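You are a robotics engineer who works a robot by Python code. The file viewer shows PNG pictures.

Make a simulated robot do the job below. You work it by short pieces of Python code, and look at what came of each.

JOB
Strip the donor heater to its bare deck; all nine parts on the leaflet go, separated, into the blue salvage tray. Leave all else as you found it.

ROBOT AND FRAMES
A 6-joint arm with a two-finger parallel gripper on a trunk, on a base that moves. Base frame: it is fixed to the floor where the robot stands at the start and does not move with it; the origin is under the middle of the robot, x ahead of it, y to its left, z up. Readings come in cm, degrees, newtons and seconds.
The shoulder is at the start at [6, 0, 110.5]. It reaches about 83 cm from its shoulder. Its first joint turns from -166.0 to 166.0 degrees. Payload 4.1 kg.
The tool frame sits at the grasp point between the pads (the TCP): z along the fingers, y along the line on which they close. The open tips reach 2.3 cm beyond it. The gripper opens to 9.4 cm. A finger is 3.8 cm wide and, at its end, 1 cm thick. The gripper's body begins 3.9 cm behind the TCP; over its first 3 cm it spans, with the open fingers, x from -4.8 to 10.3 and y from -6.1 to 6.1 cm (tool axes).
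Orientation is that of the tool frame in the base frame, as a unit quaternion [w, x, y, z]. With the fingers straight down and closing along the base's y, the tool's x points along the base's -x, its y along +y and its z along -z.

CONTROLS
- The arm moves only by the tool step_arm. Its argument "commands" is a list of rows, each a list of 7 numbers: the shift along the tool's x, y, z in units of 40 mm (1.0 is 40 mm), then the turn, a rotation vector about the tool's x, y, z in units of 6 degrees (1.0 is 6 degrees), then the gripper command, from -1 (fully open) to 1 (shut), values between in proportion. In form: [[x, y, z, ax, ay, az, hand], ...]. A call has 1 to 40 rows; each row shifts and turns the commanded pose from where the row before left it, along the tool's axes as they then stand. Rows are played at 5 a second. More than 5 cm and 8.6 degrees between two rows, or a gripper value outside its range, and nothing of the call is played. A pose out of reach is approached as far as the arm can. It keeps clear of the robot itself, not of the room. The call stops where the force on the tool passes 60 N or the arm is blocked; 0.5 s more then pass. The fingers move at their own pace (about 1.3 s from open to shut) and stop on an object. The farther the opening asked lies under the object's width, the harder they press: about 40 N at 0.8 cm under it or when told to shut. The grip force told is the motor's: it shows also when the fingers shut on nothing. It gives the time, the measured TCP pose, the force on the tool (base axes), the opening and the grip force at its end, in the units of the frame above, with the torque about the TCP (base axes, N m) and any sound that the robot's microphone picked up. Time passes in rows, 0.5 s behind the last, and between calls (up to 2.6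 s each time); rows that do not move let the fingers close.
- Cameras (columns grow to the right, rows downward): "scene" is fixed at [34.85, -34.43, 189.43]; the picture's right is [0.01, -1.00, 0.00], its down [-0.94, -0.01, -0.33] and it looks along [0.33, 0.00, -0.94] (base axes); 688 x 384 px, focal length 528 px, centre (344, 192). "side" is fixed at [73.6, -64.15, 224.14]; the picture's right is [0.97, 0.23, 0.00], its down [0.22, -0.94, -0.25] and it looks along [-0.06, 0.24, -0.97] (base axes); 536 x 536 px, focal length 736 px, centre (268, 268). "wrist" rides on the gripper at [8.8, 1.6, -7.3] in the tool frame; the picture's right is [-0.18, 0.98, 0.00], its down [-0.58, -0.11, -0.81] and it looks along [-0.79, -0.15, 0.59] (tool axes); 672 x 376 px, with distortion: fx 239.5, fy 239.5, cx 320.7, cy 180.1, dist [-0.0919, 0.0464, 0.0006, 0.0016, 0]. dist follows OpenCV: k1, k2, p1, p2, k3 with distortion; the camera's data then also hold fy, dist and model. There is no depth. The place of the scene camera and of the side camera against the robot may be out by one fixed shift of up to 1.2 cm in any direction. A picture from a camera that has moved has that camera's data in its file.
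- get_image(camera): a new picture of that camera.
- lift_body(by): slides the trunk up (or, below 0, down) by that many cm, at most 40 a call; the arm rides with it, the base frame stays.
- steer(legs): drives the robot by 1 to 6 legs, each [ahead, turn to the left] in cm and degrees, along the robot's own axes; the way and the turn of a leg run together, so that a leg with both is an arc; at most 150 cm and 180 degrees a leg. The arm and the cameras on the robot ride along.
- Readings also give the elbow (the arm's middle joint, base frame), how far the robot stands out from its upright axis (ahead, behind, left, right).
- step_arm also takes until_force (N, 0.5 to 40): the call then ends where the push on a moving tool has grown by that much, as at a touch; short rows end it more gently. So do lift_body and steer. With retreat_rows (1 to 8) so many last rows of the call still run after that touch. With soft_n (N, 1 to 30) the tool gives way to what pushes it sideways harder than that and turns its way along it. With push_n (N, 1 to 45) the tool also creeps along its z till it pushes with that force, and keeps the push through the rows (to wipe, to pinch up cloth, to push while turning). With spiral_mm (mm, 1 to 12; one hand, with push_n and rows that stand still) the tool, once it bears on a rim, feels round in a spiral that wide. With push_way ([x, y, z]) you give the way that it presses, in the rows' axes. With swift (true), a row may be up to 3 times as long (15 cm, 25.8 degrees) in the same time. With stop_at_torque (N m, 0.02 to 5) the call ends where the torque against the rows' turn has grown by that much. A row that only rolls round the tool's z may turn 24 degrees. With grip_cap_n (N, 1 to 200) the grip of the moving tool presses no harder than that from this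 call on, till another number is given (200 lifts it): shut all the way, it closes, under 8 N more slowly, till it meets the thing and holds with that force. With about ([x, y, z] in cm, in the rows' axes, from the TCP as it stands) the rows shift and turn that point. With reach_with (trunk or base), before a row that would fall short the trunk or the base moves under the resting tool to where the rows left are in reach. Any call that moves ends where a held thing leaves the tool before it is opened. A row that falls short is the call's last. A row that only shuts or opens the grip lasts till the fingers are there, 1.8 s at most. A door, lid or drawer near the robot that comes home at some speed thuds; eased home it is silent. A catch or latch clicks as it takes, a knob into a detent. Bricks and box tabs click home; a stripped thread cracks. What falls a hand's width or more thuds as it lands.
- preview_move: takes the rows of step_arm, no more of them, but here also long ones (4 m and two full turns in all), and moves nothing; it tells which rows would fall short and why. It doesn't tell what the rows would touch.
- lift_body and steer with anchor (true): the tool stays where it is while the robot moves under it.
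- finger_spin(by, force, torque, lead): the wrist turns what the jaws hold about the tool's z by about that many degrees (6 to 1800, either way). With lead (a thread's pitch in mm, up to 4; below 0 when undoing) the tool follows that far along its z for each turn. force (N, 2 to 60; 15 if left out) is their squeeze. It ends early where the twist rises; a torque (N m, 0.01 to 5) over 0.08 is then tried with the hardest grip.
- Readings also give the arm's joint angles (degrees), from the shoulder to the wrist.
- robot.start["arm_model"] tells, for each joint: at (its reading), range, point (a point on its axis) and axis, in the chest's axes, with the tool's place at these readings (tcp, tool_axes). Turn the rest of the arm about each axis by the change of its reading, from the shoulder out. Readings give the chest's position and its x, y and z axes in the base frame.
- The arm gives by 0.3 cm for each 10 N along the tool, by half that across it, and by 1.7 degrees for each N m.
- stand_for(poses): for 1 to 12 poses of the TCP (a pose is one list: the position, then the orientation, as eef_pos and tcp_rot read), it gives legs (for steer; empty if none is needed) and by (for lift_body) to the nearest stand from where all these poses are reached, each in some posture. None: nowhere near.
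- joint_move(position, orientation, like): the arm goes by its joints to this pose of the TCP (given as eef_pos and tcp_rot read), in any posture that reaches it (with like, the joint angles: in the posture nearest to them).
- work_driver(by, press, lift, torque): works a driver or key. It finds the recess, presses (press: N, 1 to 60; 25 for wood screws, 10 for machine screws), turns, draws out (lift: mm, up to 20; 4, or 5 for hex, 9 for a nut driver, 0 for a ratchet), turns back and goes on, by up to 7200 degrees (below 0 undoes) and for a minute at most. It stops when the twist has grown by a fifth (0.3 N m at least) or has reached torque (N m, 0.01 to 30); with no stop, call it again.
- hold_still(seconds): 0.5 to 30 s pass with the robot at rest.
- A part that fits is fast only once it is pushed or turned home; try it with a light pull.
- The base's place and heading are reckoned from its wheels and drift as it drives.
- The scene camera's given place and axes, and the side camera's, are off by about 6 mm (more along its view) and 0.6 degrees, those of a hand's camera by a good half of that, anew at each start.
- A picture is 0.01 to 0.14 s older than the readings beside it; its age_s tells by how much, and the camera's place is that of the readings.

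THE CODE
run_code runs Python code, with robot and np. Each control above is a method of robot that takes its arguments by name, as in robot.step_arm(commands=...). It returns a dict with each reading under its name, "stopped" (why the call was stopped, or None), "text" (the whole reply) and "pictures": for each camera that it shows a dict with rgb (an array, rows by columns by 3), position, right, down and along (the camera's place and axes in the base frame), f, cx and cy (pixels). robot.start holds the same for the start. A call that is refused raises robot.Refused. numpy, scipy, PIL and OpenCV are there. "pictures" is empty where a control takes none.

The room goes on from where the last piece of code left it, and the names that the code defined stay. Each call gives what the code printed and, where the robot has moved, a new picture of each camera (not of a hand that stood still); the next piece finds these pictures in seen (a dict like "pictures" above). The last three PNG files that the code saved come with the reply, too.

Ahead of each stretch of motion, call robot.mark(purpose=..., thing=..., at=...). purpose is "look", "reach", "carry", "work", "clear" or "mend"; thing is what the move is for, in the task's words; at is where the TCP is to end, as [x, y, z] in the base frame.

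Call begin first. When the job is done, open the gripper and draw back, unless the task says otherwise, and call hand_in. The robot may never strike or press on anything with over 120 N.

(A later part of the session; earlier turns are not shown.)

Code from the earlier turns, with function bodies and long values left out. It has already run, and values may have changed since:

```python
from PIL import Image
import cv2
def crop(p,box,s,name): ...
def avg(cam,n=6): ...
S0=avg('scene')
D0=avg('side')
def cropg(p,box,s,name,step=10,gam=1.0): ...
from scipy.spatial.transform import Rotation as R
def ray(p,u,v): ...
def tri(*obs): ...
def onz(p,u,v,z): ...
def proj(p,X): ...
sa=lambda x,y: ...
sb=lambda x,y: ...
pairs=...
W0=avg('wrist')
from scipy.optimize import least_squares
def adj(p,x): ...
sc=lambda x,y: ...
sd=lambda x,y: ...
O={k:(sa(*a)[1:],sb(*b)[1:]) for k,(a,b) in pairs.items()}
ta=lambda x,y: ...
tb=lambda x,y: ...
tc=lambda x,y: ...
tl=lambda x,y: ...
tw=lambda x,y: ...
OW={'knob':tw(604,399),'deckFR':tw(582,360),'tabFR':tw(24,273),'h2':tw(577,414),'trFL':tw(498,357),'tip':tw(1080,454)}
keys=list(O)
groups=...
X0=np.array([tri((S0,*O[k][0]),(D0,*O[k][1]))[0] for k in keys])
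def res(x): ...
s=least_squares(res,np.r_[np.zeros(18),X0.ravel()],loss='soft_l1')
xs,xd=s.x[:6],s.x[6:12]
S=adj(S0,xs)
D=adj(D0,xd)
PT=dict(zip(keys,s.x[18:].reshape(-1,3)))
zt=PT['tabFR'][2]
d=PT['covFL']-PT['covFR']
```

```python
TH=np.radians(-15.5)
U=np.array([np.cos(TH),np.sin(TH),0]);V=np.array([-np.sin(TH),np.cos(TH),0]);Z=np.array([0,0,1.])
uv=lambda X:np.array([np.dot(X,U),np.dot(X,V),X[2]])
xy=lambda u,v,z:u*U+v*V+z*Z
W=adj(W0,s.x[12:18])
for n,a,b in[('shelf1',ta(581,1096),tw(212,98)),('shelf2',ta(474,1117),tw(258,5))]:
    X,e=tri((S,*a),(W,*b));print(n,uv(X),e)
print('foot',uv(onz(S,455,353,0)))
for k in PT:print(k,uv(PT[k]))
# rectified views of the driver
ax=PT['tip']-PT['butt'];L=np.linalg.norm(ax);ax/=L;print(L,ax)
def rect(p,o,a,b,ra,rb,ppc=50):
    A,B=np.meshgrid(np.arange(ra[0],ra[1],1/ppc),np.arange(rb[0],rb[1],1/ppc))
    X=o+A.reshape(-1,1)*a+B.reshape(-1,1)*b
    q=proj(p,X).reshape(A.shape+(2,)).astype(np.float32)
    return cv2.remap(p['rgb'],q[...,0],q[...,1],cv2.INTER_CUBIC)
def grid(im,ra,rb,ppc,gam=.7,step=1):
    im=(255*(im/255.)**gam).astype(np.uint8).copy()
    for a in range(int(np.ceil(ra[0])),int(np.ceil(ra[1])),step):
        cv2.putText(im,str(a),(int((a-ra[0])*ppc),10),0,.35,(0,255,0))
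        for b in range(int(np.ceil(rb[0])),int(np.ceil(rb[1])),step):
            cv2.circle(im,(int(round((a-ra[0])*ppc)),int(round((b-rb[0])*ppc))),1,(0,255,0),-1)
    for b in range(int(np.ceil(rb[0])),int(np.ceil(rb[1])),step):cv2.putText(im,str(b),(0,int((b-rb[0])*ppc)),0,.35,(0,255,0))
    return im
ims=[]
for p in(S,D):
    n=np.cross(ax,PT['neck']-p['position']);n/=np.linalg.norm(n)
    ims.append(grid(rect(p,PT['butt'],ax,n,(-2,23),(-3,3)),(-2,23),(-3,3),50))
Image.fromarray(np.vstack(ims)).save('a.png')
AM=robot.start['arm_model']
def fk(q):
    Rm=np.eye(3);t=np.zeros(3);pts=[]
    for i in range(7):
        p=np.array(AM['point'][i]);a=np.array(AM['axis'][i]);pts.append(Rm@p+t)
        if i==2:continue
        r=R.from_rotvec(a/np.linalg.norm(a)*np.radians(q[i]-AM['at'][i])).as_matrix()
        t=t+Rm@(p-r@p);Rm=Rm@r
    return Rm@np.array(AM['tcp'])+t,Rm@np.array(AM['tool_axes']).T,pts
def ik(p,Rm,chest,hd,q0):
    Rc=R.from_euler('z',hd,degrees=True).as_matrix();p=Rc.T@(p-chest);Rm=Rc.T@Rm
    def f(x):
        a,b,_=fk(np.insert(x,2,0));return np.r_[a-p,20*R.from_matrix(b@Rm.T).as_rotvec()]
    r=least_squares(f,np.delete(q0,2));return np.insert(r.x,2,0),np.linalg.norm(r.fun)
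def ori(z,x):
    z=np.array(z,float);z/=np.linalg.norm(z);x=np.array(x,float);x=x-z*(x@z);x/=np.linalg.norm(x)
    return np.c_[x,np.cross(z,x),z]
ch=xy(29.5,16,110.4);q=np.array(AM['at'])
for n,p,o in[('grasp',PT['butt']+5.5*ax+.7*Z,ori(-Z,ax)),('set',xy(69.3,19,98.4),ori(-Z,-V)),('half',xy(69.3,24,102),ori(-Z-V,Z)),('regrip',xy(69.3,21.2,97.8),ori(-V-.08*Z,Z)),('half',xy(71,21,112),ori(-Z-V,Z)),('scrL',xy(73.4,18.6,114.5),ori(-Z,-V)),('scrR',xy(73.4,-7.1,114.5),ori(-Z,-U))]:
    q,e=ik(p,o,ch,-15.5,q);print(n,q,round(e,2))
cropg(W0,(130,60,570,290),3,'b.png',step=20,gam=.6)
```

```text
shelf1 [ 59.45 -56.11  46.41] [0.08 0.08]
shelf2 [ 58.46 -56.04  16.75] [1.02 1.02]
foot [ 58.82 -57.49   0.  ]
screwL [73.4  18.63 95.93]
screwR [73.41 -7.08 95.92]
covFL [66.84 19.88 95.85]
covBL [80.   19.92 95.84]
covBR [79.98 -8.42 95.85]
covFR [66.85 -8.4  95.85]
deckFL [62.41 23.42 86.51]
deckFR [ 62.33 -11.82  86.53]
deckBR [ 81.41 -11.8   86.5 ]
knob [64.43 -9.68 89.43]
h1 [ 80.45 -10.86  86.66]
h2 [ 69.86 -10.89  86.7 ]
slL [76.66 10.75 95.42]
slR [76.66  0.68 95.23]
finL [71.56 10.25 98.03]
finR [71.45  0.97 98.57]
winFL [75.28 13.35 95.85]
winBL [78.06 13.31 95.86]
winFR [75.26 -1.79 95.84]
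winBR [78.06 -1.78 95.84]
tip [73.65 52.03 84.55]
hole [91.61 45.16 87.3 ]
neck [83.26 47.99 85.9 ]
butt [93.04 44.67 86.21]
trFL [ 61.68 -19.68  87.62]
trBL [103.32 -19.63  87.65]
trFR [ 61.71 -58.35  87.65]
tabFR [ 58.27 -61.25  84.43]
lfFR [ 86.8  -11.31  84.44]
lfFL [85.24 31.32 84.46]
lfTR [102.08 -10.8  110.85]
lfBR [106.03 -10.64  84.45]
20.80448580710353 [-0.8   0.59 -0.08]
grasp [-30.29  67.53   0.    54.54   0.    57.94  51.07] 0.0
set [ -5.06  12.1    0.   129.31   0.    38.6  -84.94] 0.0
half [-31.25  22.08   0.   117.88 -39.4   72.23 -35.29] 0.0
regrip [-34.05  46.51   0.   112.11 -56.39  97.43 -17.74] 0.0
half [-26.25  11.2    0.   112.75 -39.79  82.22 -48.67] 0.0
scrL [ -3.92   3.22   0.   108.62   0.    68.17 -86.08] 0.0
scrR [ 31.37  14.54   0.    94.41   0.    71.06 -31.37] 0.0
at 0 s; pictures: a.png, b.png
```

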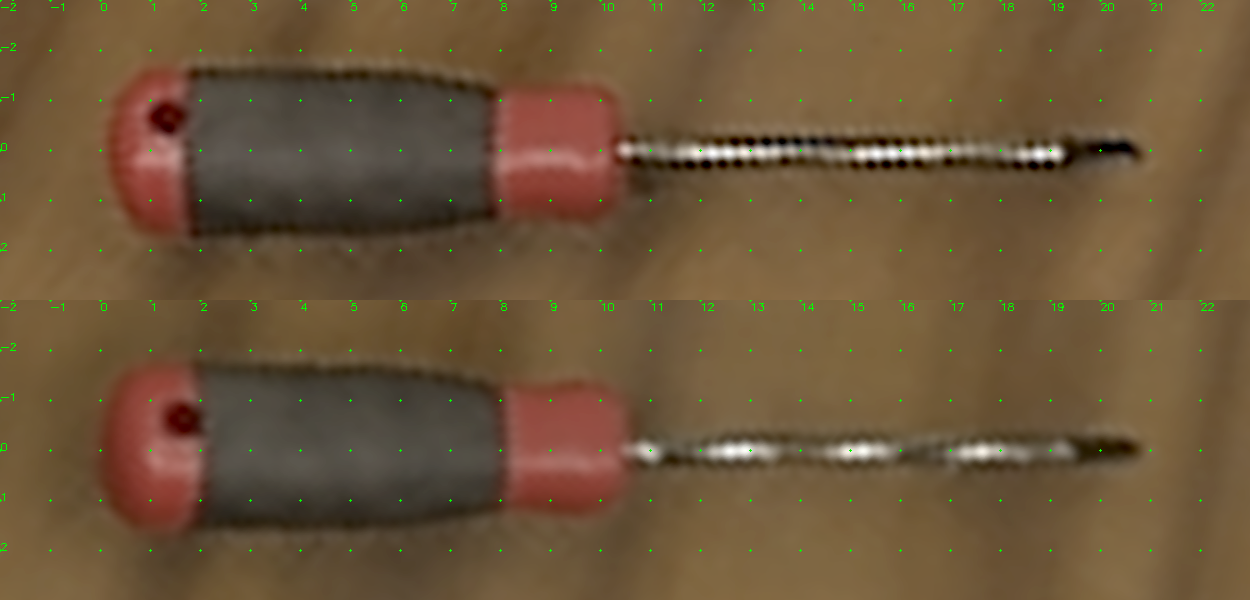

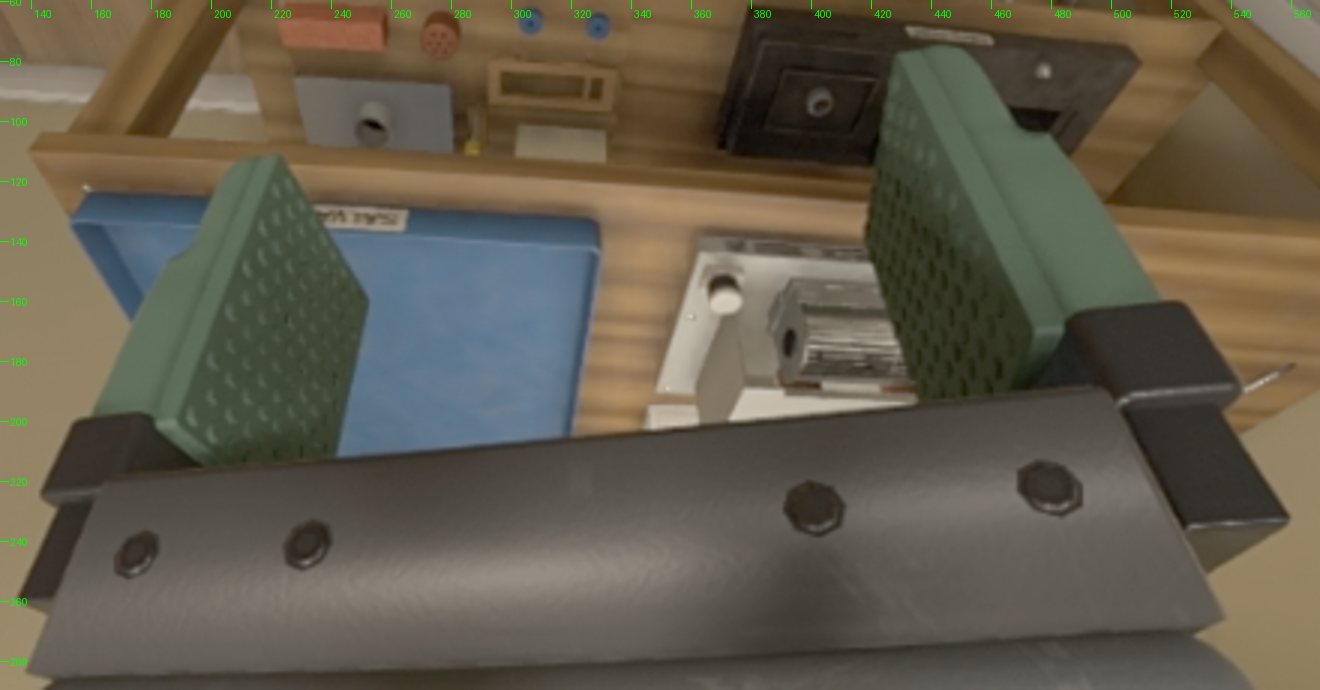

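```python
def arcs(st,legs):
    x,y,h=st;h=np.radians(h)
    for a,t in legs:
        t=np.radians(t);c=a*np.sinc(t/2/np.pi);x+=c*np.cos(h+t/2);y+=c*np.sin(h+t/2);h+=t
    return np.array([x,y,np.degrees(h)])
st=robot.start['robot x, y, heading'];T=xy(30,12,0)
f=lambda x:arcs(st,[(x[0],x[1]),(x[0],-15.5-st[2]-x[1])])[:2]-T[:2]
x=least_squares(f,[16,20]).x;legs=[[float(x[0]),float(x[1])],[float(x[0]),float(-15.5-st[2]-x[1])]];print(legs)
robot.mark(purpose='reach',thing='screwdriver',at=[float(a) for a in PT['butt']+5.5*ax+Z])
r=robot.steer(legs=legs);print(r['text']);LAST=r
```

```text
[[16.25851775425969, 19.521467494408448], [16.25851775425969, -35.12146749440845]]
time_s: 3.4
eef_pos: [48.0, -33.89, 118.52]
tcp_rot: [0.0, 0.132, 0.991, 0.001]
force: [-0.1, 0.9, -0.6]
wrist_torque: [0.01, 0.01, 0.0]
gripper_width: 9.42
finger_force: 0.1
joint angles: [58.4, 0.2, 0.0, 105.1, 0.0, 74.6, -58.4]
elbow: [38.79, -1.54, 141.67]
trunk travel left (down, up): [-53.5, 5.5]
robot x, y, heading: [31.54, 3.29, -15.3]
stands out: [30.6, 26.4, 27.5, 37.8]
chest position: [31.55, 3.33, 110.53]
chest axes: [[0.9656, -0.26, -0.0001], [0.26, 0.9656, 0.0001], [0.0001, -0.0001, 1.0]]
at 3 s; pictures: scene, wrist, side
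```

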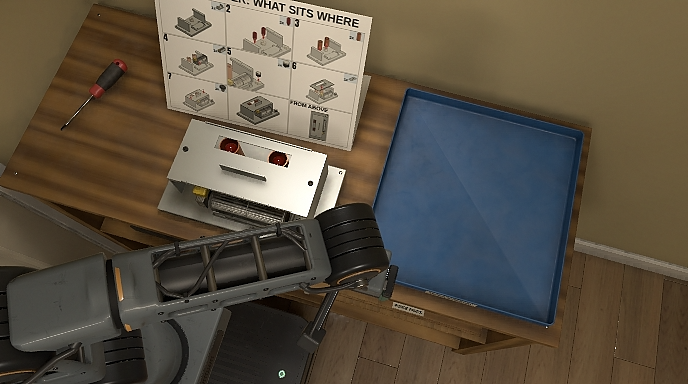

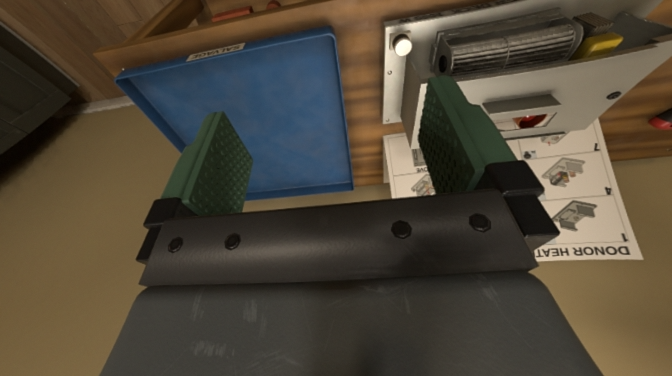

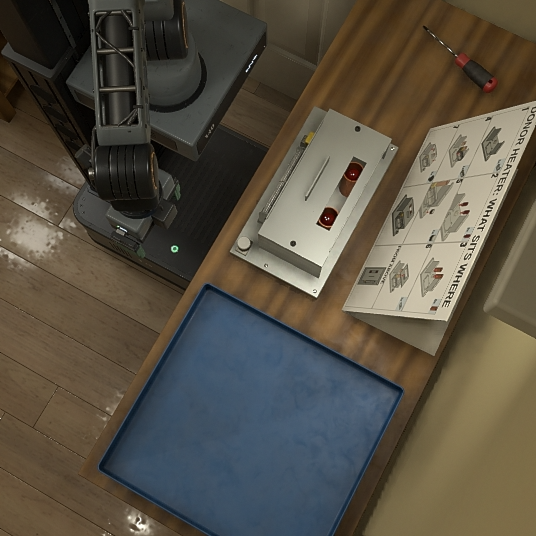

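```python
def pose(r=None):
    r=r or LAST;w,x,y,z=r['tcp_rot'];return np.array(r['eef_pos'],float),R.from_quat([x,y,z,w]).as_matrix()
def snap(n=5):
    p=avg('wrist',n);p['tcp']=pose();return p
W0['tcp']=pose(robot.start)
W1=snap()
g=robot.get_image(camera='wrist');print(g['text']);print(list(g))
cropg(W1,(370,0,672,170),4.5,'a.png',step=10,gam=.7)
cropg(W1,(370,110,672,280),4.5,'b.png',step=10,gam=.8)
def gw(w):return float(np.clip(1-2*w/9.4,-1,1))
GRIP=-1.
def path(wps,vmax=3.6,wmax=7.,blend=3,start=None,g0=None,ease=2.):
    """wps: (pos,Rm or None,grip or None[,speed]); corners are rounded, ends eased"""
    p,Rm=start or pose();g=GRIP if g0 is None else g0
    ts=[0];Ps=[p];Qs=[R.from_matrix(Rm).as_quat()];Gs=[g]
    for w in wps:
        p2=np.array(w[0],float);R2=Rm if w[1] is None else w[1];g2=g if w[2] is None else w[2];v=w[3] if len(w)>3 else vmax
        rv=R.from_matrix(Rm.T@R2).as_rotvec()
        T=max(np.linalg.norm(p2-p)/v,np.degrees(np.linalg.norm(rv))/wmax,.05);n=max(int(round(T*20)),1)
        for i in range(1,n+1):
            a=i/n;Ps.append(p+a*(p2-p));q=(R.from_matrix(Rm)*R.from_rotvec(a*rv)).as_quat()
            Qs.append(q if q@Qs[-1]>0 else -q);Gs.append(g+a*(g2-g))
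        p,Rm,g=p2,R2,g2
    A=np.c_[Ps,Qs,Gs];k=max(int(ease*20),1)
    A=np.r_[[A[0]]*k,A,[A[-1]]*k];A=np.array([np.convolve(c,np.ones(k+1)/(k+1),'valid') for c in A.T]).T
    n=int(np.ceil((len(A)-1)/20));idx=np.linspace(0,len(A)-1,n+1)
    B=np.array([np.interp(idx,np.arange(len(A)),c) for c in A.T]).T
    return [(b[:3],R.from_quat(b[3:7]).as_matrix(),float(np.clip(b[7],-1,1))) for b in B]
def torows(ps):
    return [[float(x) for x in np.r_[a[1].T@(b[0]-a[0])/4,np.degrees(R.from_matrix(a[1].T@b[1]).as_rotvec())/6,b[2]]] for a,b in zip(ps,ps[1:])]
def show(r):
    p,Rm=pose(r)
    print('t',r['time_s'],'uv',uv(p),'z',np.round(uv(Rm[:,2]),3).tolist(),'x',np.round(uv(Rm[:,0]),3).tolist(),'F',r['force'],'T',r['wrist_torque'],'w',r['gripper_width'],'ff',r['finger_force'],'q',r['joint angles'],'stop',r['stopped'])
    std=('time_s','eef_pos','tcp_rot','force:','wrist_torque','gripper_width','finger_force','joint angles','elbow','trunk travel','robot x','stands out','chest')
    for l in r['text'].split('\n'):
        if not l.startswith(std):print('   ',l)
def play(rows,**kw):
    global LAST,GRIP
    for i in range(0,len(rows),40):
        LAST=robot.step_arm(commands=rows[i:i+40],**kw);GRIP=rows[i:i+40][-1][6]
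        if LAST['stopped']:break
    show(LAST);return LAST
def go(wps,vmax=3.6,wmax=7.,ease=2.,tail=[],head=[],**kw):
    rows=[[0.]*6+[g] for g in head]+torows(path(wps,vmax,wmax,ease=ease,g0=head[-1] if head else None))+[[0.]*6+[g] for g in tail]
    return play(rows,**kw)
def check(wps,every=3,**kw):
    ps=path(wps,**kw);q=np.array(LAST['joint angles']);ch=np.array(LAST['chest position']);a=np.array(LAST['chest axes'][0]);hd=np.degrees(np.arctan2(a[1],a[0]))
    for i,(p,Rm,g) in enumerate(ps):
        q,e=ik(p,Rm,ch,hd,q)
        if i%every==0 or i==len(ps)-1:print(i,uv(p),q.round(0),round(e,2))
def mark(pu,th,at):robot.mark(purpose=pu,thing=th,at=[float(a) for a in at])
axh=np.array([ax[0],ax[1],0]);axh/=np.linalg.norm(axh)
G=PT['butt']+5.3*axh;G[2]=87.0
check([(xy(68,20,110),ori(-Z,-U),-1),(G+7*Z,ori(-Z,axh),gw(7))])
```

```text
taken
['stopped', 'text', 'taken', 'pictures']
0 [ 55.31 -19.83 118.52] [ 58.   0.   0. 105.   0.  75. -58.] 0.0
3 [ 57.34 -13.47 117.16] [ 50.  -6.   0. 114.   0.  72. -49.] 0.0
6 [ 60.43  -3.75 115.08] [ 32. -13.   0. 124.   0.  68. -32.] 0.0
9 [ 63.53   5.97 113.  ] [ 12. -13.   0. 128.   0.  65. -12.] 0.0
12 [ 66.63  15.69 110.92] [ -7.  -6.   0. 126.   0.  61.   7.] 0.0
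15 [ 71.15  24.17 107.49] [-19.   8.   0. 116.   0.  56.  23.] 0.0
18 [ 76.82  31.66 102.97] [-25.  25.   0. 101.   0.  54.  35.] 0.0
21 [82.49 39.16 98.46] [-30.  43.   0.  79.   0.  58.  45.] 0.0
24 [87.62 45.94 94.37] [-33.  64.   0.  47.   0.  69.  54.] 0.0
25 [88.08 46.55 94.  ] [-33.  67.   0.  43.   0.  71.  54.] 0.0
at 3 s; pictures: a.png, b.png
```

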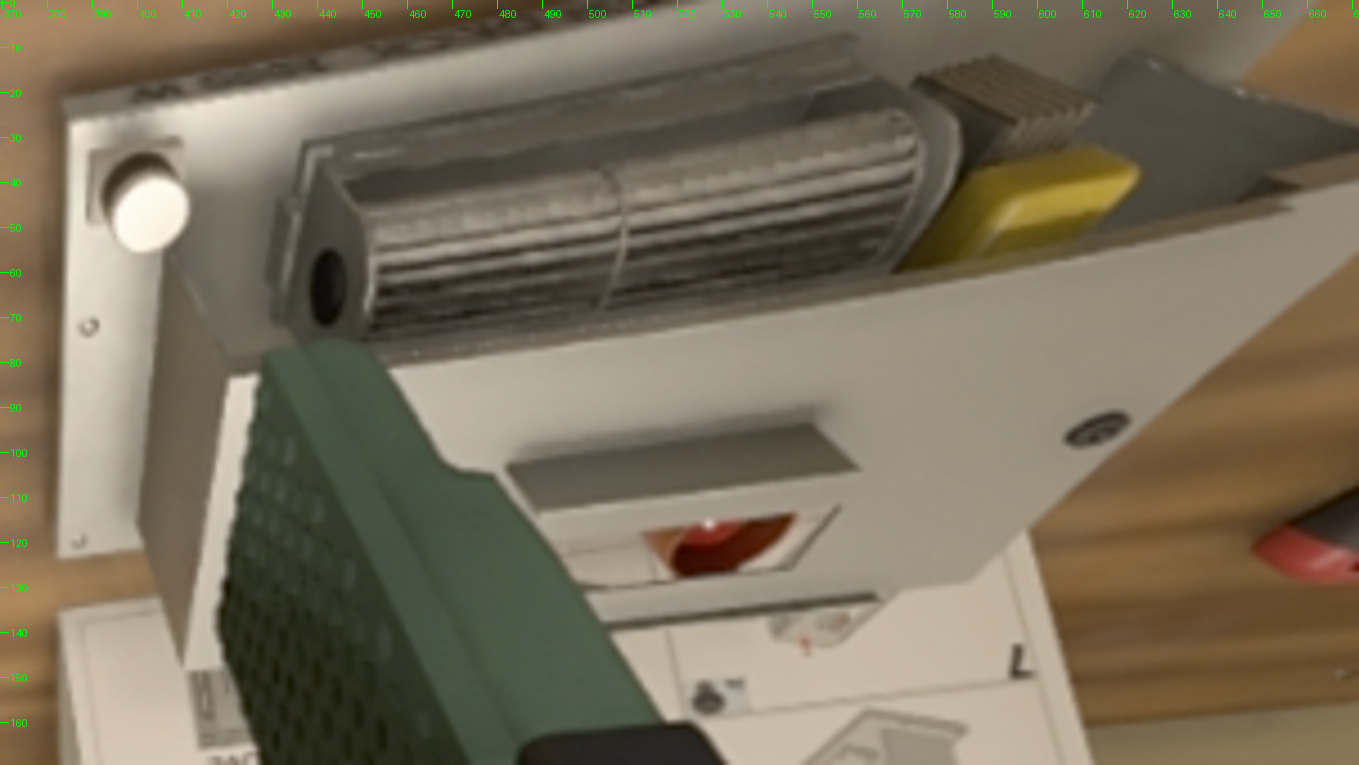

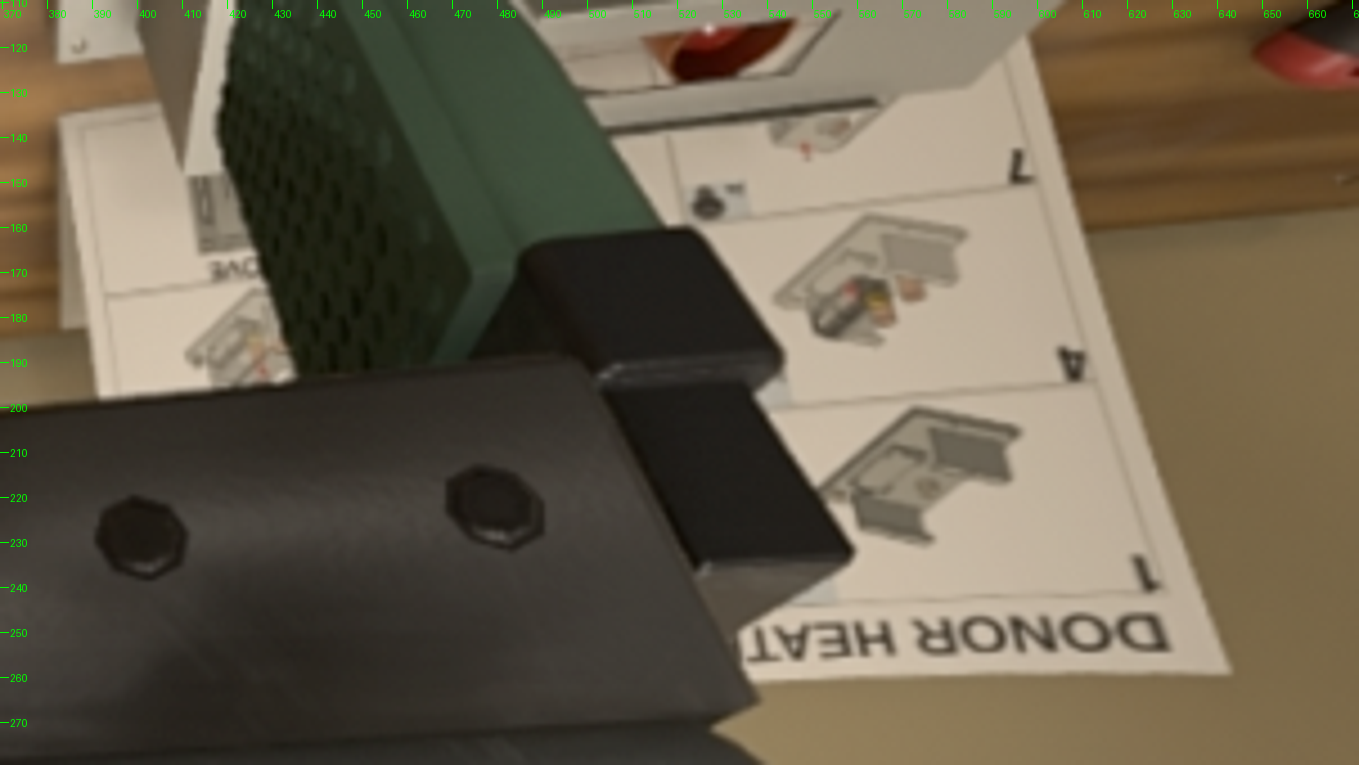

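```python
mark('reach','screwdriver',G)
go([(xy(69,13,110),ori(-Z,-U+.15*V),-1)])
W2=snap()
go([(G+7*Z-2.5*U-1.5*V,ori(-Z,axh),gw(7))])
W3=snap()
cropg(W2,(100,0,560,220),3,'a.png',step=20,gam=.8)
cropg(W3,(200,0,540,220),4,'b.png',step=20,gam=.8)
```

```text
t 6.4 uv [ 68.77  13.01 109.82] z [0.004, -0.004, -1.0] x [-0.99, 0.142, -0.005] F [-0.7, 1.6, -0.4] T [0.02, 0.0, -0.01] w 9.42 ff 0.0 q [-1.9, -2.1, 0.0, 123.2, -0.3, 58.8, 10.7] stop None
    joints allow a turn about the tool's z of: [160.0, -180.0]
t 9.5 uv [85.8  45.12 93.99] z [-0.008, 0.002, -1.0] x [-0.933, 0.36, 0.008] F [0.0, 0.2, -0.5] T [0.01, -0.02, -0.02] w 6.96 ff 0.1 q [-33.0, 59.0, 0.0, 57.5, 0.5, 63.8, 54.4] stop None
    joints allow a turn about the tool's z of: [110.0, -220.0]
at 10 s; pictures: scene, wrist, side, a.png, b.png
```

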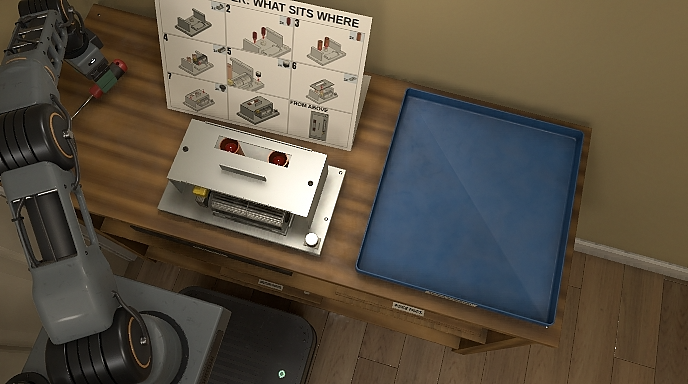

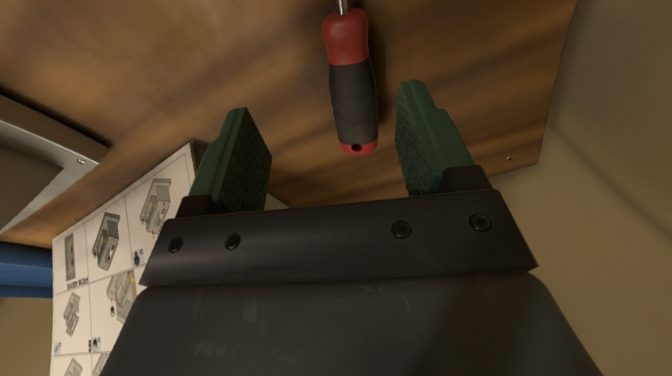

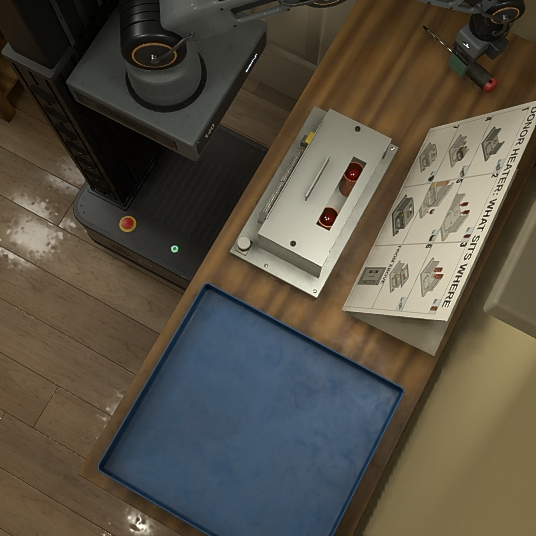

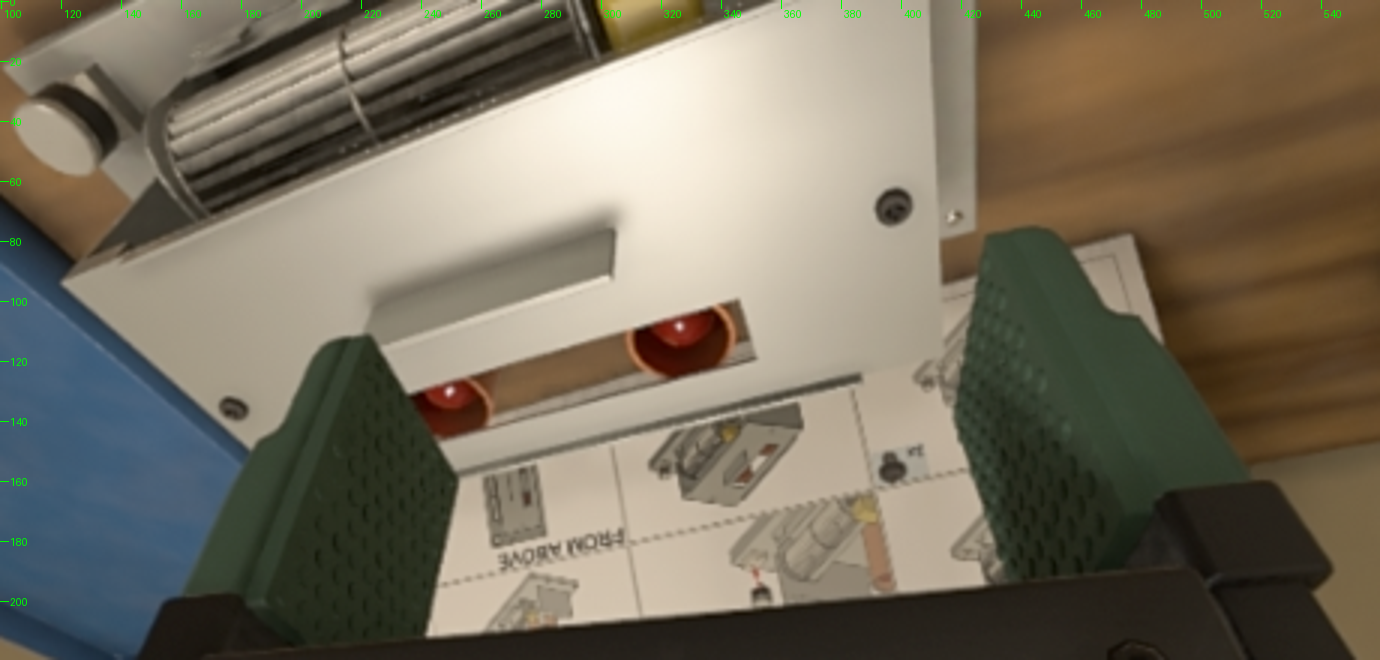

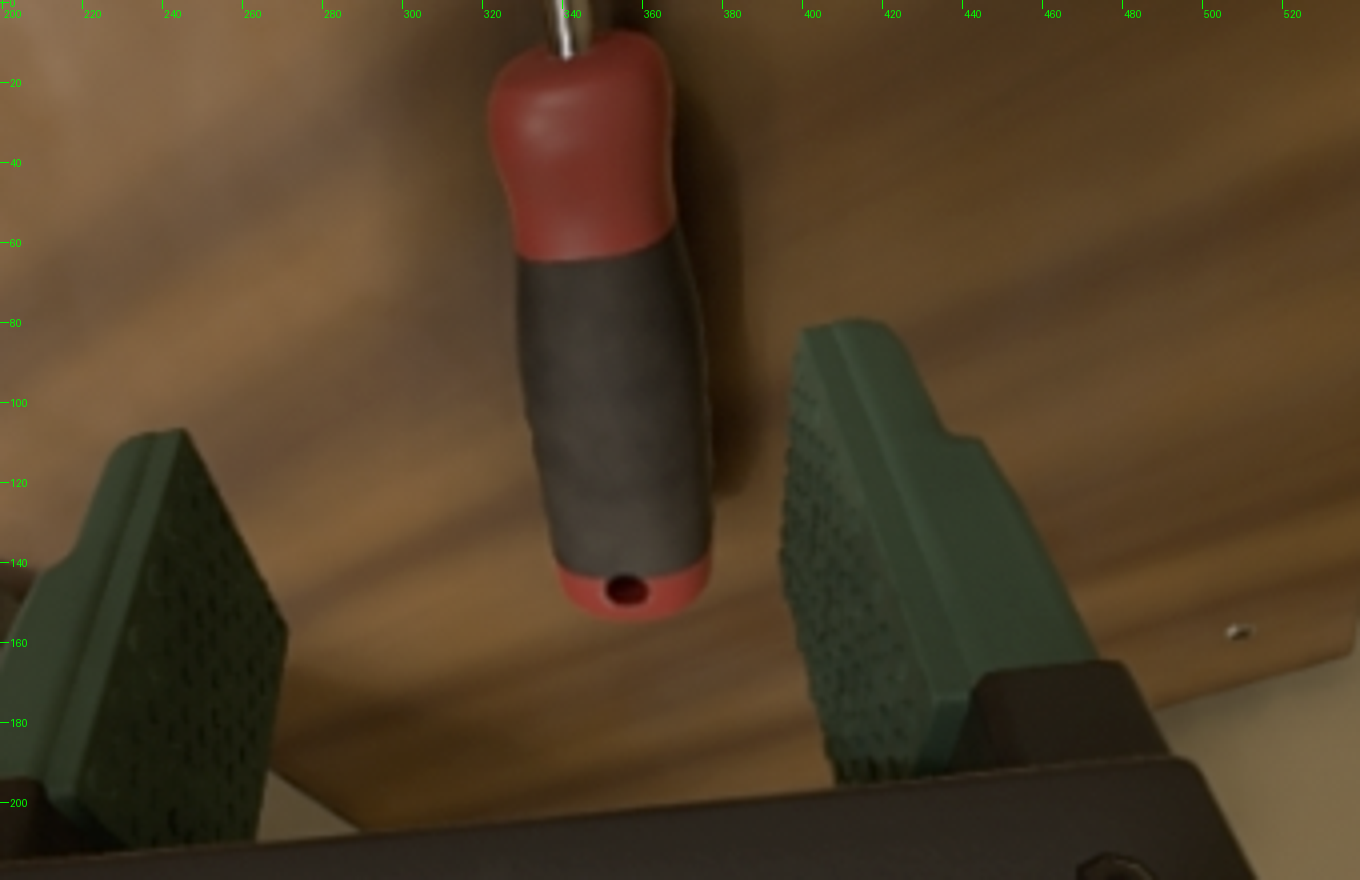

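```python
def camR(p):return np.c_[p['right'],p['down'],p['along']]
cmds=[None,None,(xy(69,13,110),ori(-Z,-U+.15*V)),(G+7*Z-2.5*U-1.5*V,ori(-Z,axh))]
for w,c in zip((W0,W1,W2,W3),cmds):
    p,Rm=w['tcp'];print('meas',Rm.T@(w['position']-p),R.from_matrix(Rm.T@camR(w)).as_euler('ZXZ',degrees=True))
    if c:p,Rm=c;print('  cmd',Rm.T@(w['position']-p),R.from_matrix(Rm.T@camR(w)).as_euler('ZXZ',degrees=True))
for w,q,hd,ch in[(W0,AM['at'],0,[0,0,110.5]),(W1,[58.4,.2,0,105.1,0,74.6,-58.4],-15.2,[31.55,3.3,110.5]),(W2,[-1.9,-2.1,0,123.2,-.3,58.8,10.7],-15.2,[31.55,3.3,110.5]),(W3,LAST['joint angles'],-15.2,[31.55,3.3,110.5])]:
    a,b,_=fk(q);Rc=R.from_euler('z',hd,degrees=True).as_matrix();p=Rc@a+ch;Rm=Rc@b
    print('fk',Rm.T@(w['position']-p),R.from_matrix(Rm.T@camR(w)).as_euler('ZXZ',degrees=True),uv(p),uv(Rm[:,2])*57.3)
print(LAST['text'])
```

```text
meas [ 8.75  1.84 -7.08] [-79.36  53.85 179.85]
meas [ 8.74  1.72 -7.09] [-79.39  53.71 179.9 ]
meas [ 8.72  1.62 -7.23] [-79.32  53.66 179.87]
  cmd [ 8.99  1.57 -7.  ] [-79.61  53.96 179.72]
meas [ 8.62  1.57 -7.09] [ -79.48   53.72 -179.93]
  cmd [ 8.37  1.77 -7.15] [-79.06  53.26 179.92]
fk [ 8.77  1.66 -7.14] [-79.44  53.83 179.99] [ 33.04 -23.72 118.57] [ -0.01  -0.   -57.3 ]
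fk [ 8.61  1.81 -7.02] [ -79.56   53.6  -179.86] [ 55.19 -19.95 118.61] [  0.05  -0.09 -57.3 ]
fk [ 8.72  1.76 -7.19] [-79.57  53.77 179.97] [ 68.73  12.84 109.84] [  0.12  -0.26 -57.3 ]
fk [ 8.76  1.77 -7.08] [ -79.66   53.78 -179.99] [85.84 44.87 93.98] [ -0.49   0.21 -57.3 ]
time_s: 9.5
eef_pos: [94.74, 20.55, 93.99]
tcp_rot: [-0.004, 0.314, 0.949, 0.001]
force: [0.0, 0.2, -0.5]
wrist_torque: [0.01, -0.02, -0.02]
gripper_width: 6.96
finger_force: 0.1
joint angles: [-33.0, 59.0, 0.0, 57.5, 0.5, 63.8, 54.4]
elbow: [64.56, 10.47, 123.49]
joints allow a turn about the tool's z of: [110.0, -220.0]
trunk travel left (down, up): [-53.5, 5.5]
robot x, y, heading: [31.54, 3.29, -15.3]
stands out: [61.9, 26.4, 40.2, 26.8]
chest position: [31.54, 3.35, 110.53]
chest axes: [[0.9656, -0.2599, 0.0], [0.2599, 0.9656, -0.0001], [0.0, 0.0001, 1.0]]
at 10 s; pictures: none, as the robot has not moved
```

```python
CT=np.mean([w['tcp'][1].T@(w['position']-w['tcp'][0]) for w in(W0,W1,W2,W3)],0)
CR=R.from_matrix([w['tcp'][1].T@camR(w) for w in(W0,W1,W2,W3)]).mean().as_matrix()
WT=dict(W0);WT.update(position=CT,right=CR[:,0],down=CR[:,1],along=CR[:,2])
def wadj(p,x):
    Rt=camR(p)@CR.T;return adj(p,np.r_[Rt@x[:3],Rt@x[3:6]])
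def px(box,s):return lambda x,y:(box[0]+x/s-.5,box[1]+y/s-.5)
a1=px((370,0),4.5);b1=px((370,110),4.5);a2=px((100,0),3);a3=px((200,0),4)
OBS={'S':{k:v[0] for k,v in O.items()},'D':{k:v[1] for k,v in O.items()}}
for k in('finL','finR','butt','neck'):OBS['S'].pop(k);OBS['D'].pop(k)
OBS['W1']={'knob':a1(149,213),'deckFR':a1(68,123),'deckBR':a1(58,558),'h1':a1(77,541),'h2':a1(89,326),'screwL':a1(1098,429),'covFR':a1(231,378),'covBR':a1(186,670),'covBL':a1(968,582),'winFL':a1(840,506),'winBL':a1(787,569),'lfFR':a1(58,609),'lfFL':a1(1027,531),'lfBR':b1(61,328),'finL':a1(860,469),'finLb':a1(812,424)}
OBS['W1'].pop('lfFL')
OBS['W2']={'knob':a2(58,136),'screwL':a2(894,206),'screwR':a2(233,408),'covFR':a2(62,284),'winFL':a2(739,298),'winBL':a2(757,360),'slL':a2(682,338),'lfFL':a2(1132,235),'finL':a2(612,275),'finLb':a2(614,229),'h3':a2(953,217),'deckBL':a2(977,231)}
OBS['W3']={'hole':a3(627,590),'lfFL':(190,142.5),'h3':(81,160.5)}
OBS['D']['h3']=sb(863,267)[1:];OBS['D']['deckBL']=sb(892,263)[1:]
CAMS={'S':S0,'D':D0,'W1':W1,'W2':W2,'W3':W3}
FING=[((1.9,-3.48,2.3),a3(186,428)),((1.9,3.48,2.3),a3(802,328)),((-1.9,-3.48,2.3),a3(289,628)),((-1.9,3.48,2.3),a3(778,555)),((1.9,3.48,-2.3),a3(934,700)),
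((1.9,-4.71,2.3),a2(371,335)),((1.9,4.71,2.3),a2(986,233)),((-1.9,-4.71,2.3),a2(459,479)),((-1.9,4.71,2.3),a2(954,413))]
def bundle(fw=2.):
    global xs,xd,xw,S,D,PT
    cnt={}
    for c in OBS:
        for k in OBS[c]:cnt[k]=cnt.get(k,0)+1
    keys=[k for k in cnt if cnt[k]>1];ws=[c for c in OBS if c[0]=='W']
    X0=np.array([tri(*[(CAMS[c],*OBS[c][k]) for c in OBS if k in OBS[c]])[0] for k in keys]);n0=18+6*len(ws)
    def cams(x):
        C={'S':adj(S0,x[:6]),'D':adj(D0,x[6:12])}
        for i,c in enumerate(ws):C[c]=adj(wadj(CAMS[c],x[12:18]),x[18+6*i:24+6*i])
        return C
    def res(x):
        C=cams(x);X=dict(zip(keys,x[n0:].reshape(-1,3)))
        r=list(x[:18]/np.repeat([1.2,.6,1.2,.6,.25,.3],3))+list(x[18:n0]/np.tile(np.repeat([.05,.08],3),len(ws)))
        for c in OBS:
            ks=[k for k in OBS[c] if k in X]
            r+=list(((proj(C[c],[X[k] for k in ks])-[OBS[c][k] for k in ks])/(.6 if c[0]=='W' else .35)).ravel())
        for g in groups:
            z=np.array([X[k][2] for k in g]);r+=list((z-z.mean())/.04)
        r+=list(((proj(wadj(WT,x[12:18]),[f[0] for f in FING])-[f[1] for f in FING])/fw).ravel())
        return np.array(r)
    s=least_squares(res,np.r_[np.zeros(n0),X0.ravel()],loss='soft_l1',max_nfev=80)
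    print(s.x[:n0].reshape(-1,6),s.cost)
    xs,xd,xw=s.x[:6],s.x[6:12],s.x[12:18];C=cams(s.x);S,D=C['S'],C['D']
    PT.update(zip(keys,s.x[n0:].reshape(-1,3)))
    for k in keys:print(k,uv(PT[k]),{c:np.round(np.linalg.norm(proj(C[c],PT[k])-OBS[c][k]),1).item() for c in OBS if k in OBS[c]})
    print((proj(wadj(WT,xw),[f[0] for f in FING])-[f[1] for f in FING]).T)
    return C
C=bundle()
w=C['W3'];zt=PT['tabFR'][2]
for q in[(572,48),(583,110),(596,235),(612,350),(635,545)]:print(uv(onz(w,*a3(*q),zt+1.6)))
for k in('butt','neck','tip'):print(k,uv(onz(S,*O[k][0],zt+1.6)),uv(onz(D,*O[k][1],zt+1.6)))
```

```text
[[ 0.44  0.69  0.58  0.17  0.19  0.07]
 [-0.14  0.38 -1.41 -0.02  0.1  -0.05]
 [-0.7  -0.47  0.13  0.05 -0.23 -0.04]
 [-0.   -0.    0.01  0.   -0.    0.  ]
 [ 0.   -0.   -0.01 -0.    0.   -0.01]
 [-0.    0.    0.    0.    0.    0.01]] 38.34454852682552
screwL [73.7  18.18 96.42] {'S': 0.1, 'D': 0.2, 'W1': 0.3, 'W2': 0.3}
screwR [73.73 -7.19 96.43] {'S': 0.1, 'D': 0.1, 'W2': 0.1}
covFL [67.26 19.43 96.27] {'S': 0.1, 'D': 0.1}
covBL [80.25 19.47 96.27] {'S': 0.3, 'D': 0.2, 'W1': 0.2}
covBR [80.22 -8.47 96.27] {'S': 0.3, 'D': 0.3, 'W1': 0.9}
covFR [67.28 -8.46 96.27] {'S': 0.1, 'D': 0.1, 'W1': 0.4, 'W2': 0.7}
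deckFL [62.9  22.83 87.21] {'S': 0.2, 'D': 0.2}
deckFR [ 62.82 -11.9   87.22] {'S': 0.2, 'D': 0.3, 'W1': 0.5}
deckBR [ 81.63 -11.88  87.21] {'S': 0.2, 'D': 0.1, 'W1': 0.1}
knob [64.85 -9.77 90.06] {'S': 0.4, 'D': 0.3, 'W1': 0.3, 'W2': 0.4}
h1 [ 80.69 -10.97  87.36] {'S': 0.2, 'D': 0.1, 'W1': 0.5}
h2 [ 70.24 -10.97  87.3 ] {'S': 0.2, 'D': 0.2, 'W1': 0.1}
slL [76.96 10.49 95.7 ] {'S': 0.2, 'D': 0.2, 'W2': 0.2}
slR [76.94  0.47 95.71] {'S': 0.0, 'D': 0.0}
winFL [75.58 12.97 96.26] {'S': 0.1, 'D': 0.1, 'W1': 0.3, 'W2': 0.4}
winBL [78.35 12.93 96.27] {'S': 0.3, 'D': 0.3, 'W1': 0.7, 'W2': 0.1}
winFR [75.57 -1.95 96.27] {'S': 0.5, 'D': 0.4}
winBR [78.33 -1.95 96.27] {'S': 0.2, 'D': 0.1}
tip [74.01 51.12 85.1 ] {'S': 0.0, 'D': 0.0}
hole [91.71 44.31 87.9 ] {'S': 0.1, 'D': 0.1, 'W3': 0.1}
trFL [ 62.19 -19.63  88.35] {'S': 1.8, 'D': 0.7}
trBL [103.25 -19.6   88.36] {'S': 0.2, 'D': 0.1}
trFR [ 62.17 -57.78  88.36] {'S': 0.6, 'D': 0.4}
tabFR [ 58.8  -60.63  85.3 ] {'S': 0.4, 'D': 0.3}
lfFR [ 86.92 -11.42  85.29] {'S': 0.2, 'D': 0.3, 'W1': 0.4}
lfFL [85.48 30.59 85.31] {'S': 0.2, 'D': 0.6, 'W2': 0.3, 'W3': 0.5}
lfTR [102.02 -10.84 111.18] {'S': 0.0, 'D': 0.0}
lfBR [105.9  -10.77  85.3 ] {'S': 0.2, 'D': 0.1, 'W1': 0.1}
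h3 [80.72 22.03 87.2 ] {'D': 0.4, 'W2': 0.9, 'W3': 0.3}
deckBL [81.69 22.86 87.2 ] {'D': 0.3, 'W2': 0.7}
finL [71.83  9.99 98.76] {'W1': 0.4, 'W2': 0.2}
finLb [71.78  9.94 96.4 ] {'W1': 0.0, 'W2': 0.0}
[[  0.23  -0.56   1.48   0.55  -3.87  -0.6    0.92   1.33  -0.03]
 [ -0.64  -0.33   1.89   5.01 -10.53  -0.98  -0.23   1.77   3.38]]
[83.19 47.61 86.9 ]
[83.93 47.39 86.9 ]
[85.58 46.76 86.9 ]
[87.44 46.12 86.9 ]
[91.6  44.62 86.9 ]
butt [93.12 43.86 86.9 ] [93.12 43.72 86.9 ]
neck [83.33 46.8  86.9 ] [83.48 46.88 86.9 ]
tip [73.48 49.84 86.9 ] [74.18 49.92 86.9 ]
at 10 s; pictures: none, as the robot has not moved
```

```python
def ftri(obs,cam=None):
    cam=cam or WT;o=[]
    for y,q in obs:
        c=dict(cam);c['position']=cam['position']-np.array([0,y,0]);o.append((c,*q))
    return tri(*o)
FA=[(-3.48,a3(186,428)),(3.48,a3(802,328)),(-4.71,a2(371,335)),(4.71,a2(986,233))]
FB=[(-3.48,a3(289,628)),(3.48,a3(778,555)),(-4.71,a2(459,479)),(4.71,a2(954,413))]
FC=[(3.48,a3(934,700)),(4.71,px((130,60),3)(1034,330)),(-4.71,px((130,60),3)(180,428)),(-3.48,a3(77,795))]
for F in(FA,FB,FC):print(*ftri(F))
C=bundle(fw=1000)
w=C['W3'];zt=PT['tabFR'][2]
for q in[(572,48),(583,110),(596,235),(612,350),(635,545)]:print(uv(onz(w,*a3(*q),zt+1.6)))
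cropg(W3,(160,70,500,230),4,'a.png',step=10,gam=.5)
```

```text
[2.61 0.47 2.19] [0.02 0.03 0.02 0.03]
[-0.95  0.45  2.24] [0.05 0.1  0.05 0.  ]
[ 2.57  0.47 -2.82] [0.03 0.04 0.05 0.03]
[[-0.09  1.11  0.92  0.25  0.22 -0.02]
 [-0.56  0.59 -1.04  0.08  0.14 -0.16]
 [-0.05 -0.08  0.    0.01 -0.17  0.04]
 [-0.   -0.    0.01  0.   -0.01  0.  ]
 [ 0.01 -0.   -0.   -0.01 -0.01 -0.01]
 [-0.01  0.   -0.01  0.01  0.01  0.  ]] 25.900150814861767
screwL [73.17 18.67 96.47] {'S': 0.1, 'D': 0.2, 'W1': 0.3, 'W2': 0.3}
screwR [73.15 -6.8  96.47] {'S': 0.1, 'D': 0.1, 'W2': 0.1}
covFL [66.71 19.93 96.31] {'S': 0.1, 'D': 0.1}
covBL [79.74 19.95 96.31] {'S': 0.3, 'D': 0.2, 'W1': 0.2}
covBR [79.65 -8.1  96.31] {'S': 0.3, 'D': 0.3, 'W1': 1.0}
covFR [66.67 -8.06 96.32] {'S': 0.1, 'D': 0.1, 'W1': 0.4, 'W2': 0.7}
deckFL [62.33 23.37 87.23] {'S': 0.2, 'D': 0.2}
deckFR [ 62.19 -11.49  87.24] {'S': 0.2, 'D': 0.3, 'W1': 0.6}
deckBR [ 81.06 -11.51  87.23] {'S': 0.2, 'D': 0.2, 'W1': 0.1}
knob [64.24 -9.36 90.09] {'S': 0.4, 'D': 0.3, 'W1': 0.3, 'W2': 0.4}
h1 [ 80.11 -10.59  87.37] {'S': 0.2, 'D': 0.1, 'W1': 0.5}
h2 [ 69.64 -10.57  87.32] {'S': 0.2, 'D': 0.2, 'W1': 0.1}
slL [76.43 10.94 95.74] {'S': 0.3, 'D': 0.2, 'W2': 0.2}
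slR [76.39  0.88 95.75] {'S': 0.0, 'D': 0.0}
winFL [75.04 13.43 96.31] {'S': 0.1, 'D': 0.2, 'W1': 0.3, 'W2': 0.4}
winBL [77.82 13.39 96.32] {'S': 0.3, 'D': 0.3, 'W1': 0.7, 'W2': 0.1}
winFR [75.   -1.54 96.31] {'S': 0.5, 'D': 0.4}
winBR [77.77 -1.54 96.31] {'S': 0.2, 'D': 0.1}
tip [73.52 51.74 85.15] {'S': 0.0, 'D': 0.0}
hole [91.28 44.87 87.95] {'S': 0.1, 'D': 0.1, 'W3': 0.0}
trFL [ 61.53 -19.24  88.35] {'S': 1.7, 'D': 0.7}
trBL [102.72 -19.29  88.36] {'S': 0.2, 'D': 0.2}
trFR [ 61.46 -57.5   88.36] {'S': 0.6, 'D': 0.4}
tabFR [ 58.07 -60.35  85.31] {'S': 0.4, 'D': 0.3}
lfFR [ 86.36 -11.06  85.31] {'S': 0.2, 'D': 0.3, 'W1': 0.5}
lfFL [84.99 31.11 85.33] {'S': 0.2, 'D': 0.6, 'W2': 0.3, 'W3': 0.6}
lfTR [101.54 -10.53 111.24] {'S': 0.0, 'D': 0.0}
lfBR [105.39 -10.43  85.32] {'S': 0.2, 'D': 0.1, 'W1': 0.2}
h3 [80.2  22.52 87.24] {'D': 0.4, 'W2': 0.8, 'W3': 0.3}
deckBL [81.18 23.36 87.22] {'D': 0.3, 'W2': 0.7}
finL [71.27 10.44 98.82] {'W1': 0.3, 'W2': 0.2}
finLb [71.22 10.4  96.45] {'W1': 0.0, 'W2': 0.0}
[[ -0.85 -10.73  -0.45  -7.19 -19.91  -0.36 -11.06   0.3   -8.86]
 [  9.99  12.26   8.17  12.22   0.06   9.25  12.69   7.87  10.72]]
[82.74 48.2  86.91]
[83.48 47.98 86.91]
[85.14 47.34 86.91]
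[87.02 46.7  86.91]
[91.2  45.18 86.91]
at 10 s; pictures: a.png
```

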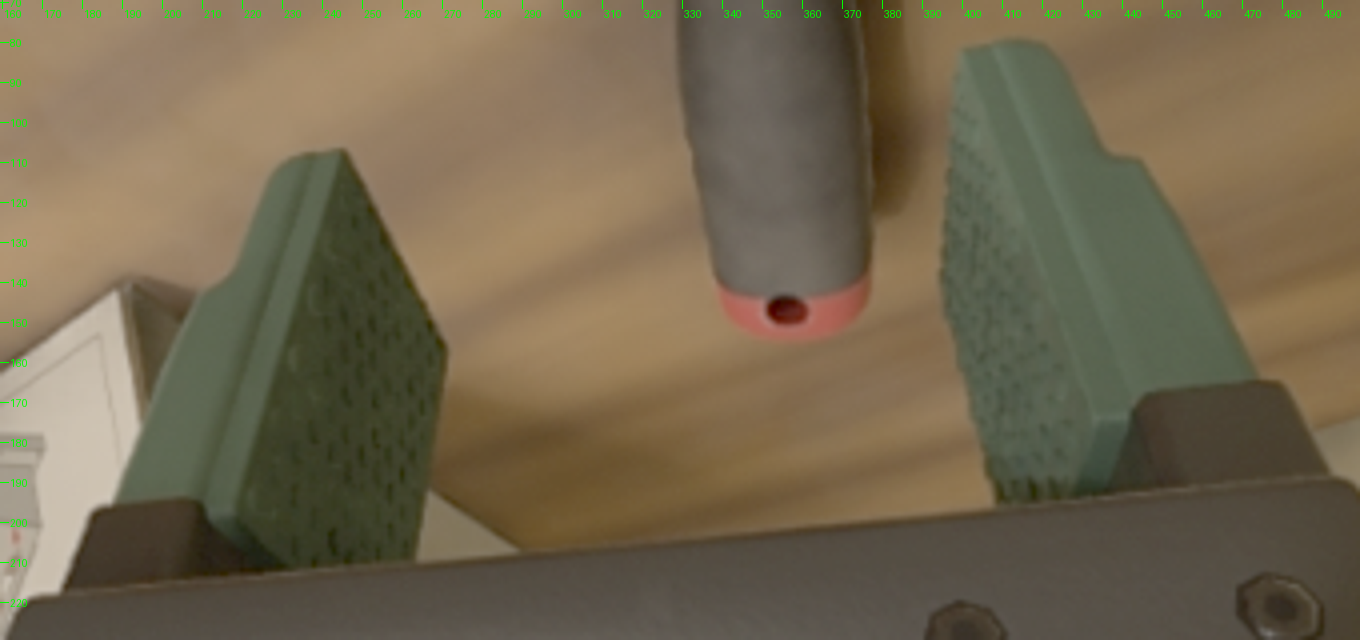

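```python
FING=[((1.78,y,2.25),q) for y,q in FA]+[((-1.78,y,2.28),q) for y,q in FB]+[((1.76,y,-2.76),q) for y,q in FC]
import io,contextlib
with contextlib.redirect_stdout(io.StringIO()):C=bundle(fw=1.)
print(xw);w=C['W3']
for k in('screwL','screwR','covFL','covBL','tabFR','hole'):print(k,uv(PT[k]))
n_=onz(w,*a3(572,48),86.7);b_=onz(w,*a3(635,545),86.8);axh=n_-b_;axh[2]=0;axh/=np.linalg.norm(axh);print(uv(n_),uv(b_),uv(axh))
G=n_-5.3*axh;G[2]=88.0;RG=ori(-Z,axh);print(uv(G))
mark('reach','screwdriver',G)
go([(G+3*Z,RG,gw(6)),(G,RG,gw(6),1.5)],vmax=2.5)
W4=snap()
cropg(W4,(200,0,540,220),4,'a.png',step=20,gam=.7)
```

```text
[-0.81 -0.47  0.05 -0.07 -0.05  0.06]
screwL [73.76 18.2  96.48]
screwR [73.73 -7.16 96.47]
covFL [67.32 19.45 96.32]
covBL [80.29 19.47 96.32]
tabFR [ 58.71 -60.51  85.31]
hole [91.79 44.29 87.94]
[83.35 47.59 86.7 ] [91.81 44.57 86.8 ] [-0.94  0.34  0.  ]
[88.35 45.8  88.  ]
t 11.2 uv [88.37 45.77 88.09] z [0.002, -0.0, -1.0] x [-0.943, 0.334, -0.002] F [-0.3, 0.4, 0.1] T [0.03, 0.0, -0.02] w 6.06 ff 0.1 q [-32.4, 71.7, 0.0, 43.5, -0.1, 64.7, 52.6] stop None
    joints allow a turn about the tool's z of: [120.0, -220.0]
at 11 s; pictures: scene, wrist, side, a.png
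```

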